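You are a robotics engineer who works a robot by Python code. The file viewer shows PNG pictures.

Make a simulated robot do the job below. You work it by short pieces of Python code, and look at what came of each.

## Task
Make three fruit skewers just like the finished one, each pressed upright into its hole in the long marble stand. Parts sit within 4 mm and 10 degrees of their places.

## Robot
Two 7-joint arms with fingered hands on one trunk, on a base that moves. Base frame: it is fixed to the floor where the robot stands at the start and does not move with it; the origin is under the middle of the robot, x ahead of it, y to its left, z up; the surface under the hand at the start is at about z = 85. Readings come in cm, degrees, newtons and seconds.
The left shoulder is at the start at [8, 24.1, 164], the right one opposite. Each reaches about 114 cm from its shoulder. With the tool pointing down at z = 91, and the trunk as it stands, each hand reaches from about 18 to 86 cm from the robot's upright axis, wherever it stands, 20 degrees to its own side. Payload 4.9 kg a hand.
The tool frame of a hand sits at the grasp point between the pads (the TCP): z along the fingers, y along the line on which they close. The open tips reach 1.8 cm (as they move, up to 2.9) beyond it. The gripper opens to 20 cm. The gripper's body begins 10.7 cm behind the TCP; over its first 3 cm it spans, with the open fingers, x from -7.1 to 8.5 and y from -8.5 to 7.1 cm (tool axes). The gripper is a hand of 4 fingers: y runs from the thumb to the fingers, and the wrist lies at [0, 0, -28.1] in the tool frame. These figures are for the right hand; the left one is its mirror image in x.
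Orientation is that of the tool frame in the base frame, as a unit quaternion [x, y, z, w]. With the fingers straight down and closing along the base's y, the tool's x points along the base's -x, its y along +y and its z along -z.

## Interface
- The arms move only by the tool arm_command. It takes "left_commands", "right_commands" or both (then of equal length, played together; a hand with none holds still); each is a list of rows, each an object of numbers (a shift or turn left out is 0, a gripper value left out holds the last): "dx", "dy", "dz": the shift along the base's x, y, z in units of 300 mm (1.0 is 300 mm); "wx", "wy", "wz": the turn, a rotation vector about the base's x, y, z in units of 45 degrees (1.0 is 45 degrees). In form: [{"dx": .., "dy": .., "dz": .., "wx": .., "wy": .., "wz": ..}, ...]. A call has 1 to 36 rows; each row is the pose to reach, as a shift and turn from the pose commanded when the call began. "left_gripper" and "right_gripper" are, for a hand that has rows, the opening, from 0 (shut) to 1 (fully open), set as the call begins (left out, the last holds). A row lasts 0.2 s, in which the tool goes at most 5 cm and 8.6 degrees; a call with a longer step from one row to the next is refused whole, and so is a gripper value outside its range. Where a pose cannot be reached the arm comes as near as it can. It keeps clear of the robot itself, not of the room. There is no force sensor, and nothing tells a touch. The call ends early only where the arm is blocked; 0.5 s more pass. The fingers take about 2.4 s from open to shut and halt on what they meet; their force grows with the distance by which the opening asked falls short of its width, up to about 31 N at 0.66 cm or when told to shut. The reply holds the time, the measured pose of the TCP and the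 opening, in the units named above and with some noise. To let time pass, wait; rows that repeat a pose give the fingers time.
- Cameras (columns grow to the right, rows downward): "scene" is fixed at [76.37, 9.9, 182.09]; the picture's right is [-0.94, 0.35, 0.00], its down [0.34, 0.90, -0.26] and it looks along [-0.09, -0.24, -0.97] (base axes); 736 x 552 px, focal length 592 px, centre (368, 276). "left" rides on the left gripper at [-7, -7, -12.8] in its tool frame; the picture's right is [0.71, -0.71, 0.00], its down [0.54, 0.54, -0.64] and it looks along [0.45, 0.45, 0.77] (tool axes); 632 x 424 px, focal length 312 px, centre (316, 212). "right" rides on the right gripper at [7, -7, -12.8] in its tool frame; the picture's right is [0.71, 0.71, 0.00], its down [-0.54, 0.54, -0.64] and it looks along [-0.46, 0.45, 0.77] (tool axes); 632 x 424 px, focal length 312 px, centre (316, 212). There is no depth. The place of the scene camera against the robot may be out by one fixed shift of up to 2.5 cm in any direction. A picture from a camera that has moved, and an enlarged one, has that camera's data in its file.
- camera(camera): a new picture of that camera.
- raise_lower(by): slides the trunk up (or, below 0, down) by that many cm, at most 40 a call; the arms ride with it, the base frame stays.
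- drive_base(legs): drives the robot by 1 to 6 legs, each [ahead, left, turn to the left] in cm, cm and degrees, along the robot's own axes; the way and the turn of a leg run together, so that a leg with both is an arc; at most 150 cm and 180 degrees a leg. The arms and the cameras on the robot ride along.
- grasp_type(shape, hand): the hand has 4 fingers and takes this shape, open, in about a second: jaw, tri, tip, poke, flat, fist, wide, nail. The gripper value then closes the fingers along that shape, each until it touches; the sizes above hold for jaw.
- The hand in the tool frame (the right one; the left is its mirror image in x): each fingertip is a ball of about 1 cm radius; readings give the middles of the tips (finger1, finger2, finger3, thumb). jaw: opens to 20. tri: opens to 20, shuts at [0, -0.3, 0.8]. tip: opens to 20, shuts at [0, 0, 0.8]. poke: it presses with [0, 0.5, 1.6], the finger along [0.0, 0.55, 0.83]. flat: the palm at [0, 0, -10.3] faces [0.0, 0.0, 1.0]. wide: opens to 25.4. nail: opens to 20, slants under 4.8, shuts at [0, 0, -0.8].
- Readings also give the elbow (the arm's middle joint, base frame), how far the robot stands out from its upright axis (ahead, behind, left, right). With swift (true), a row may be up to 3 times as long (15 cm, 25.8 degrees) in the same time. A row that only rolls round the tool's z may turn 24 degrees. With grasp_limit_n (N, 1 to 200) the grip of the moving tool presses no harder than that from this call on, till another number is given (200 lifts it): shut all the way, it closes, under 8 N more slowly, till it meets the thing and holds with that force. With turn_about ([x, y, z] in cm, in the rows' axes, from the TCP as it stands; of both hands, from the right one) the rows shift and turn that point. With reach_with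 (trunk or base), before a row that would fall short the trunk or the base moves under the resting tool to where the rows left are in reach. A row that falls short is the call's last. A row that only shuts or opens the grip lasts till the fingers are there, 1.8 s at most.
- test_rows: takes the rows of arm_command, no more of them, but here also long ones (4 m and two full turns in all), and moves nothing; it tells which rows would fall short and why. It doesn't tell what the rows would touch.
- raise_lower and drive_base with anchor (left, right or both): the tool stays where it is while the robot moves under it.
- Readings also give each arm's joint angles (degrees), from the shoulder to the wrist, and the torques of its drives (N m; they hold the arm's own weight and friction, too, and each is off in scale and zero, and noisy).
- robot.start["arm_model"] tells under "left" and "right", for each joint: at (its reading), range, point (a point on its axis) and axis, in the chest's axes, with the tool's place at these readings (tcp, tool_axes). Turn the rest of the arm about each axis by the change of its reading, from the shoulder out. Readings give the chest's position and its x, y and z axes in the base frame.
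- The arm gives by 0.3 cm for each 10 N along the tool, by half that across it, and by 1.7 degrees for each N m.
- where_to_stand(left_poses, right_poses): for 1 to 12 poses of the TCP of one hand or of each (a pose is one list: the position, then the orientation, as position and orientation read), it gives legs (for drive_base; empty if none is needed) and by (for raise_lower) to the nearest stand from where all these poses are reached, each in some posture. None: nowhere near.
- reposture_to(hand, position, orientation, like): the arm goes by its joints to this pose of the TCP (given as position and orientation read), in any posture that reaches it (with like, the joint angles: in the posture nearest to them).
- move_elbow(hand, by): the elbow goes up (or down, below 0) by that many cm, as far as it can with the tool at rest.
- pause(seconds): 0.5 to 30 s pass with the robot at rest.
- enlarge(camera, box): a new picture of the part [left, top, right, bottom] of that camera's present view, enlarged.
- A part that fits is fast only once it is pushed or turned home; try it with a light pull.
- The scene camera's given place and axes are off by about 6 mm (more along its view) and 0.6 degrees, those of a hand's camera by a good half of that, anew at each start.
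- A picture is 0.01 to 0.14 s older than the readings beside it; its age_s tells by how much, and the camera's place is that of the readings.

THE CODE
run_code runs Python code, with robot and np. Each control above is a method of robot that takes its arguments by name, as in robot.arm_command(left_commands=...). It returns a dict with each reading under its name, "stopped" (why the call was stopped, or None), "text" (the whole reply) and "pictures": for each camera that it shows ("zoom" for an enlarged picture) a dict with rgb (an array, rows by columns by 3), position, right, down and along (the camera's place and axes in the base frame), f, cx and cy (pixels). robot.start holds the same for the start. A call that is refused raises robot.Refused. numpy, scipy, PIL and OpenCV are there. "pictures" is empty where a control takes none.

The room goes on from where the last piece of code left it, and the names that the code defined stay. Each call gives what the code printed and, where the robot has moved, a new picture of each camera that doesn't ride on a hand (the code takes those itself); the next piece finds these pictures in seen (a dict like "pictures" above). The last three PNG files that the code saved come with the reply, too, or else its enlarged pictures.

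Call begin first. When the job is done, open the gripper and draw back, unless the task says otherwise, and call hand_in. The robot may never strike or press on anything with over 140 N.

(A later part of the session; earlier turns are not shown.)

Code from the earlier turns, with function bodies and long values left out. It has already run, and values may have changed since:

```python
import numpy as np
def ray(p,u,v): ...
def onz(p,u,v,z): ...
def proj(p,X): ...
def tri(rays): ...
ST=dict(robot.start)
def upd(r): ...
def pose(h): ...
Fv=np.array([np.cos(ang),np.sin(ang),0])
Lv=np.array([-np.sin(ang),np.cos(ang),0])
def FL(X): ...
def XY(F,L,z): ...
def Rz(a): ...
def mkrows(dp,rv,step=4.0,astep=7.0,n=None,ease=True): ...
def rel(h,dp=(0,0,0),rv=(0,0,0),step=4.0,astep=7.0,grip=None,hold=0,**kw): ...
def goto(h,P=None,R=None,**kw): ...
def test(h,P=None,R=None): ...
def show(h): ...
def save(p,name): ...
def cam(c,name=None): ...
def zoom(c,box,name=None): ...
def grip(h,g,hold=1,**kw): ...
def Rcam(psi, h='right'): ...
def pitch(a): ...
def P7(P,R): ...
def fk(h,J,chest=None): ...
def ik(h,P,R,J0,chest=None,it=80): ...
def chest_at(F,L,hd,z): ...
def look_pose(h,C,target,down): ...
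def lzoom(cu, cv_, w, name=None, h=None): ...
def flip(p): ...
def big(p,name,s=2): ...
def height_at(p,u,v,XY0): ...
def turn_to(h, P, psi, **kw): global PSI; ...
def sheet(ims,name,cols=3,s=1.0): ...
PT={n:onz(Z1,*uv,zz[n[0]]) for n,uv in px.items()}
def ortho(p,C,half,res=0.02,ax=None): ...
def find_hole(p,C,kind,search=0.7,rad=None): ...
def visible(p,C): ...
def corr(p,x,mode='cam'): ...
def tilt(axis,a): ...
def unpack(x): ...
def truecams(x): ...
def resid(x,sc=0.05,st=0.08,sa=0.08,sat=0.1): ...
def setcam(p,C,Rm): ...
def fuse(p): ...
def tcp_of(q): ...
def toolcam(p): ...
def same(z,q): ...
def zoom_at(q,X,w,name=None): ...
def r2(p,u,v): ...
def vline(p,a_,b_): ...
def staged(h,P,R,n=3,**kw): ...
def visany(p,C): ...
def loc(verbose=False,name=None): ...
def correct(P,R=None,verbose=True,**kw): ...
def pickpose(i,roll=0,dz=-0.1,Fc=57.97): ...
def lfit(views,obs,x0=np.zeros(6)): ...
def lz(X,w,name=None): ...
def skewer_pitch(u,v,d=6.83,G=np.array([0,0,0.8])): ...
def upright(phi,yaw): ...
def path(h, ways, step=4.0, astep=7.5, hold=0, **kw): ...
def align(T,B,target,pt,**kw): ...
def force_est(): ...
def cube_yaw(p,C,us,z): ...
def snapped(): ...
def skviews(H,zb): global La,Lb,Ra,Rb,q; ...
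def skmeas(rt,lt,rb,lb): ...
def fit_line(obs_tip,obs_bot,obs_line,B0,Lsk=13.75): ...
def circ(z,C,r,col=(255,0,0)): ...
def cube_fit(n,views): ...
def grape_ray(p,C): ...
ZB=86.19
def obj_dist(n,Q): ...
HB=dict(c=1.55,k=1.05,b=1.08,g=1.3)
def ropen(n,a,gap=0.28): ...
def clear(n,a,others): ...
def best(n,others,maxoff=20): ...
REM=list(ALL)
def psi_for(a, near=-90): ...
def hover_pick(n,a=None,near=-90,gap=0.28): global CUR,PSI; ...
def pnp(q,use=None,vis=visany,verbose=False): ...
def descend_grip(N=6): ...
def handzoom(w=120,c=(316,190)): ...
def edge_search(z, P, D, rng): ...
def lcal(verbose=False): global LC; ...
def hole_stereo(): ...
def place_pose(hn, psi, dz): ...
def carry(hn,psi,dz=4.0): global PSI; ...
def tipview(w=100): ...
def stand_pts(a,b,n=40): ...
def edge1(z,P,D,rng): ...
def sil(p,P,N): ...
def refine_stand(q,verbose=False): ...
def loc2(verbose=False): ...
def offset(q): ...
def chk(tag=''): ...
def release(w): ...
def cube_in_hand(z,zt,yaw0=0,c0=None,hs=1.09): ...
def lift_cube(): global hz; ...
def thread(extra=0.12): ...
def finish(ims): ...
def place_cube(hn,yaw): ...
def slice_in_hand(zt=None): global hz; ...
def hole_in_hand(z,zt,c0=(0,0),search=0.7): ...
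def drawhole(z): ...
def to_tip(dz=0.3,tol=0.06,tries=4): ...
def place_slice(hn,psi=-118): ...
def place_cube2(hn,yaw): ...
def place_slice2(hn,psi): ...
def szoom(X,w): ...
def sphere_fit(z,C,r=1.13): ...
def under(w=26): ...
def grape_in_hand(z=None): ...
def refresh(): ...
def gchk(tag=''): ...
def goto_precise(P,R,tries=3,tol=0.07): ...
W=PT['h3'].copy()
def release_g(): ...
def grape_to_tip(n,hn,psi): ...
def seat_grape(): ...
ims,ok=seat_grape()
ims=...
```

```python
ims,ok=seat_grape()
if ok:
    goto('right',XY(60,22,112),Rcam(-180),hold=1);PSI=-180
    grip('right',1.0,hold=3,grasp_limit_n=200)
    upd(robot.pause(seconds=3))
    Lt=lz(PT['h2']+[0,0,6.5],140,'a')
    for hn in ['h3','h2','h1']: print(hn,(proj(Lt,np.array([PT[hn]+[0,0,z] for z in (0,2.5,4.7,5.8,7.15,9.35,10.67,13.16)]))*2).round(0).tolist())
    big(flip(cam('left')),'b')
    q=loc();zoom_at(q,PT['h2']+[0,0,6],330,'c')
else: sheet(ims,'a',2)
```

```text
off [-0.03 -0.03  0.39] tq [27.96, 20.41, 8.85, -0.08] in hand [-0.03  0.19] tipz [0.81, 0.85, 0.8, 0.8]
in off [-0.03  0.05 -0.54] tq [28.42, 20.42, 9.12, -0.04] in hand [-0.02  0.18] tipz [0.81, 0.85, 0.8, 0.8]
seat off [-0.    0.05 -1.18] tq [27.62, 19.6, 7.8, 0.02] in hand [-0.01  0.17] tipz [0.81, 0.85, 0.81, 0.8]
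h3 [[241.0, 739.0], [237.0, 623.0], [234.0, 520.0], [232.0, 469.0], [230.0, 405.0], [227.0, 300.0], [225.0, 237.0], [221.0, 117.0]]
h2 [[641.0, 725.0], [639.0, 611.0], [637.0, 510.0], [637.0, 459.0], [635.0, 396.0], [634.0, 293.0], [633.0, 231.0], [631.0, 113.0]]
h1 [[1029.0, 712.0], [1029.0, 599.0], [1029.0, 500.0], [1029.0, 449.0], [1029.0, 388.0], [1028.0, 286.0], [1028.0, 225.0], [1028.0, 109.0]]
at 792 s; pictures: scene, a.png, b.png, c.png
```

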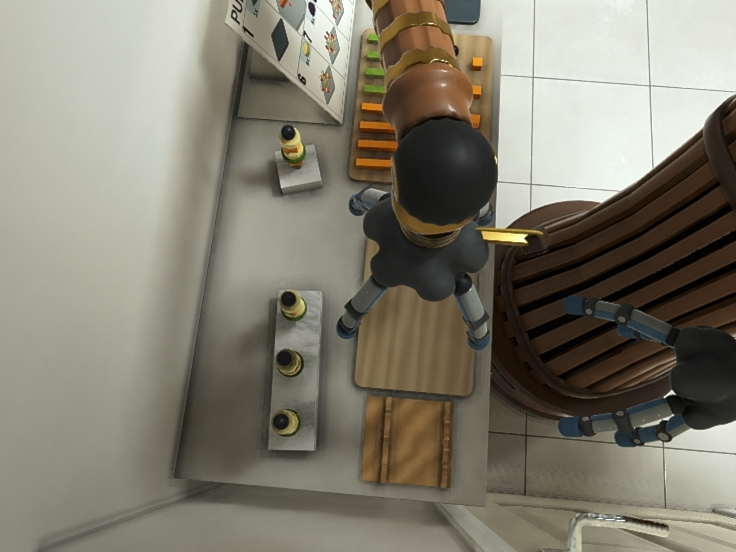

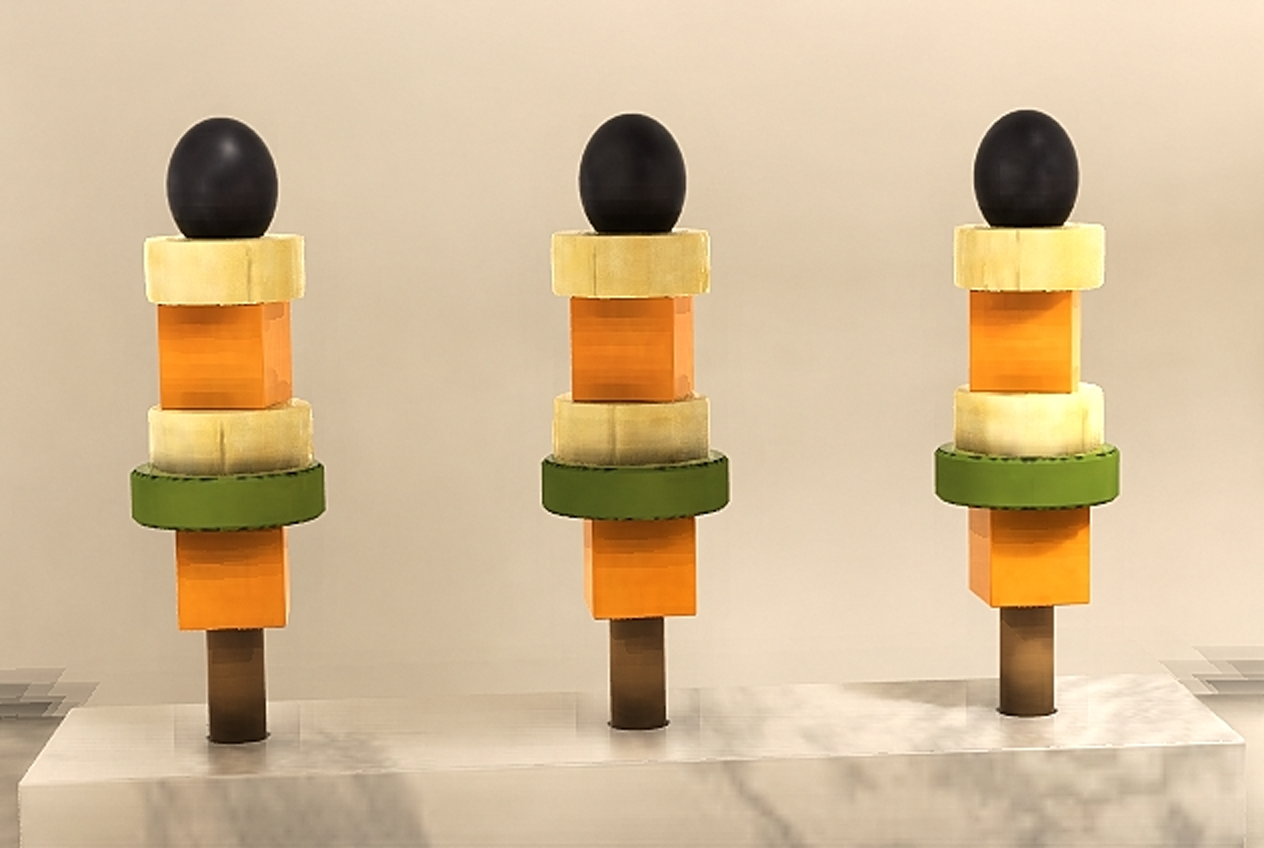

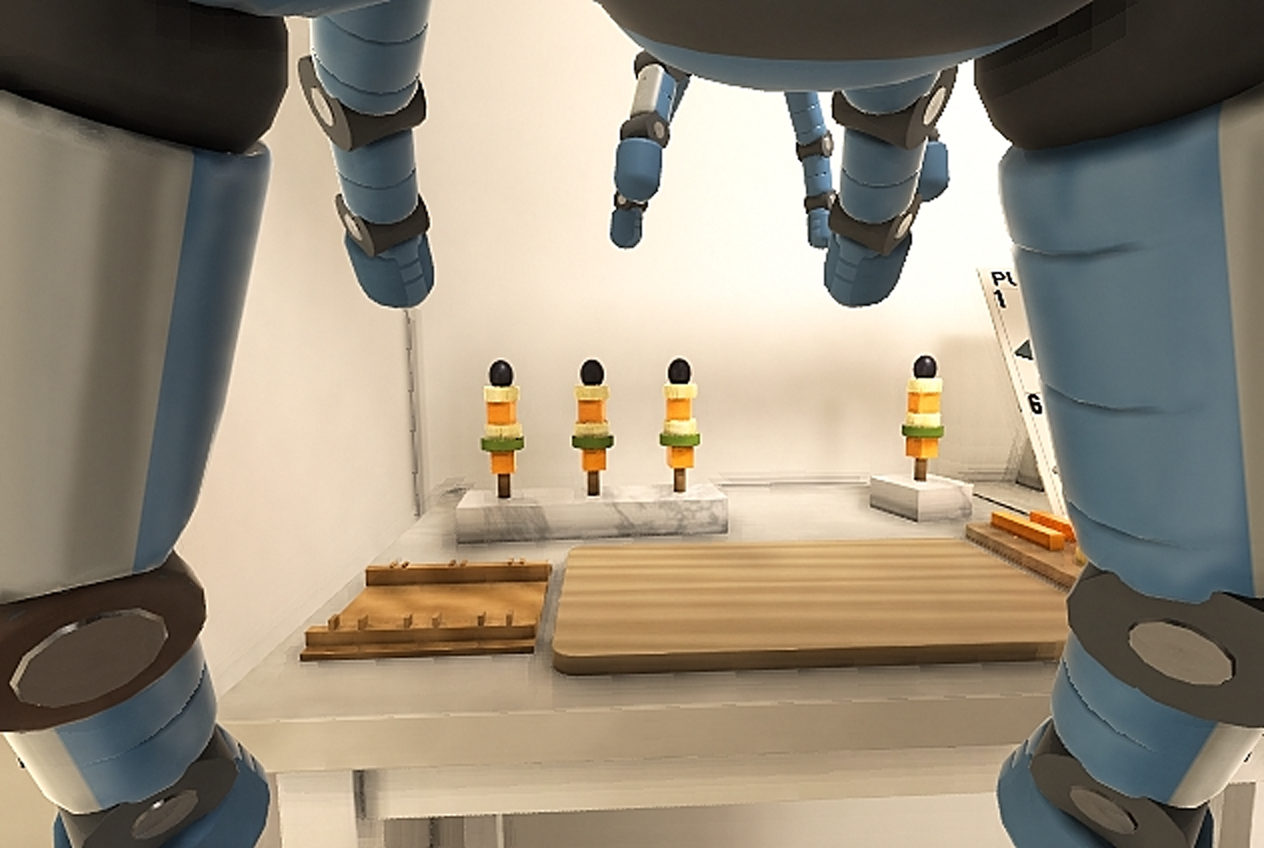

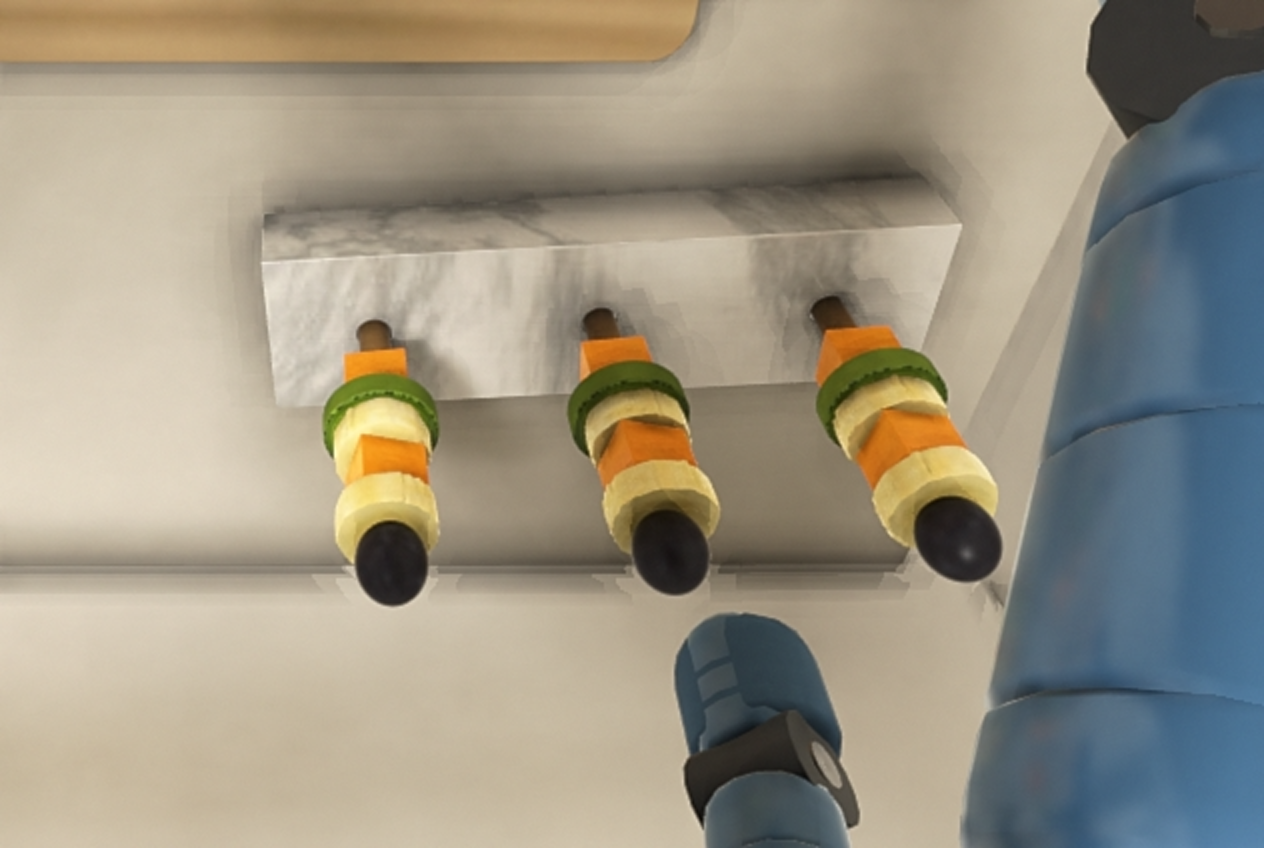

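```python
from PIL import Image
r = robot.camera(camera='scene')
Image.fromarray(np.asarray(r['pictures']['scene']['rgb']).astype('uint8')).save('final_scene.png')
r2 = robot.camera(camera='left')
Image.fromarray(np.asarray(r2['pictures']['left']['rgb']).astype('uint8')).save('final_left.png')
r3 = robot.camera(camera='right')
Image.fromarray(np.asarray(r3['pictures']['right']['rgb']).astype('uint8')).save('final_right.png')
print(r3['text'][:1500])
```

```text
taken
at 792 s; pictures: final_scene.png, final_left.png, final_right.png
```

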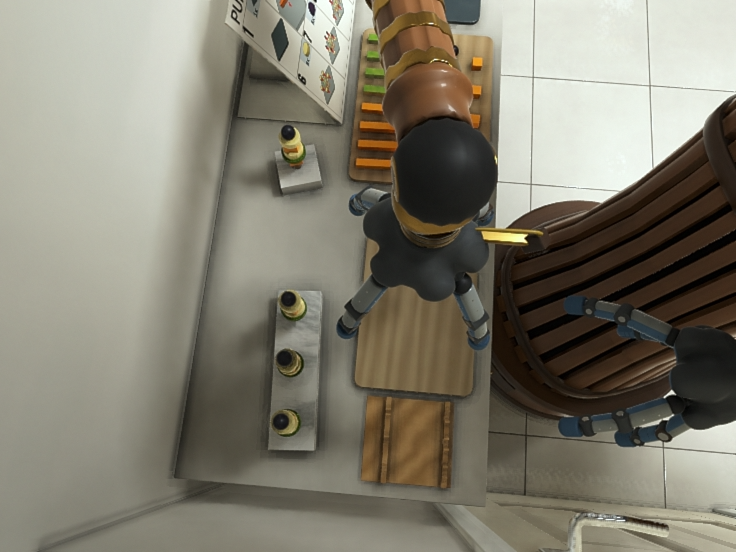

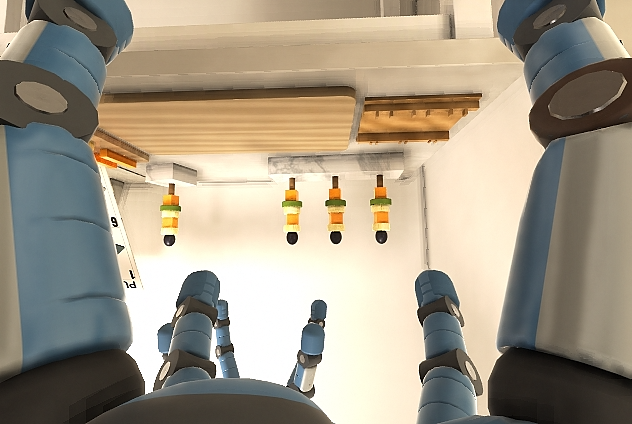

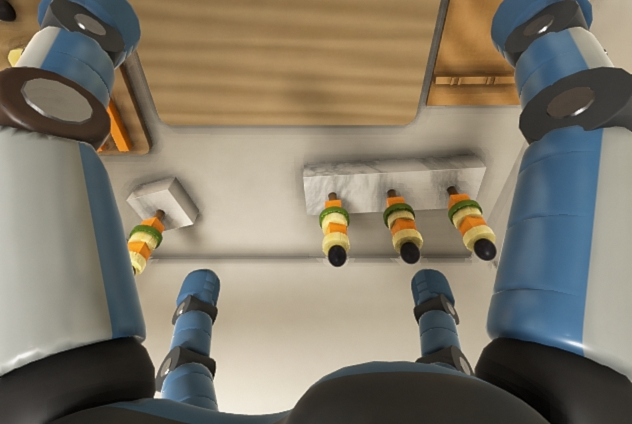

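Request:
hand_in()

```text
Handed in.
```

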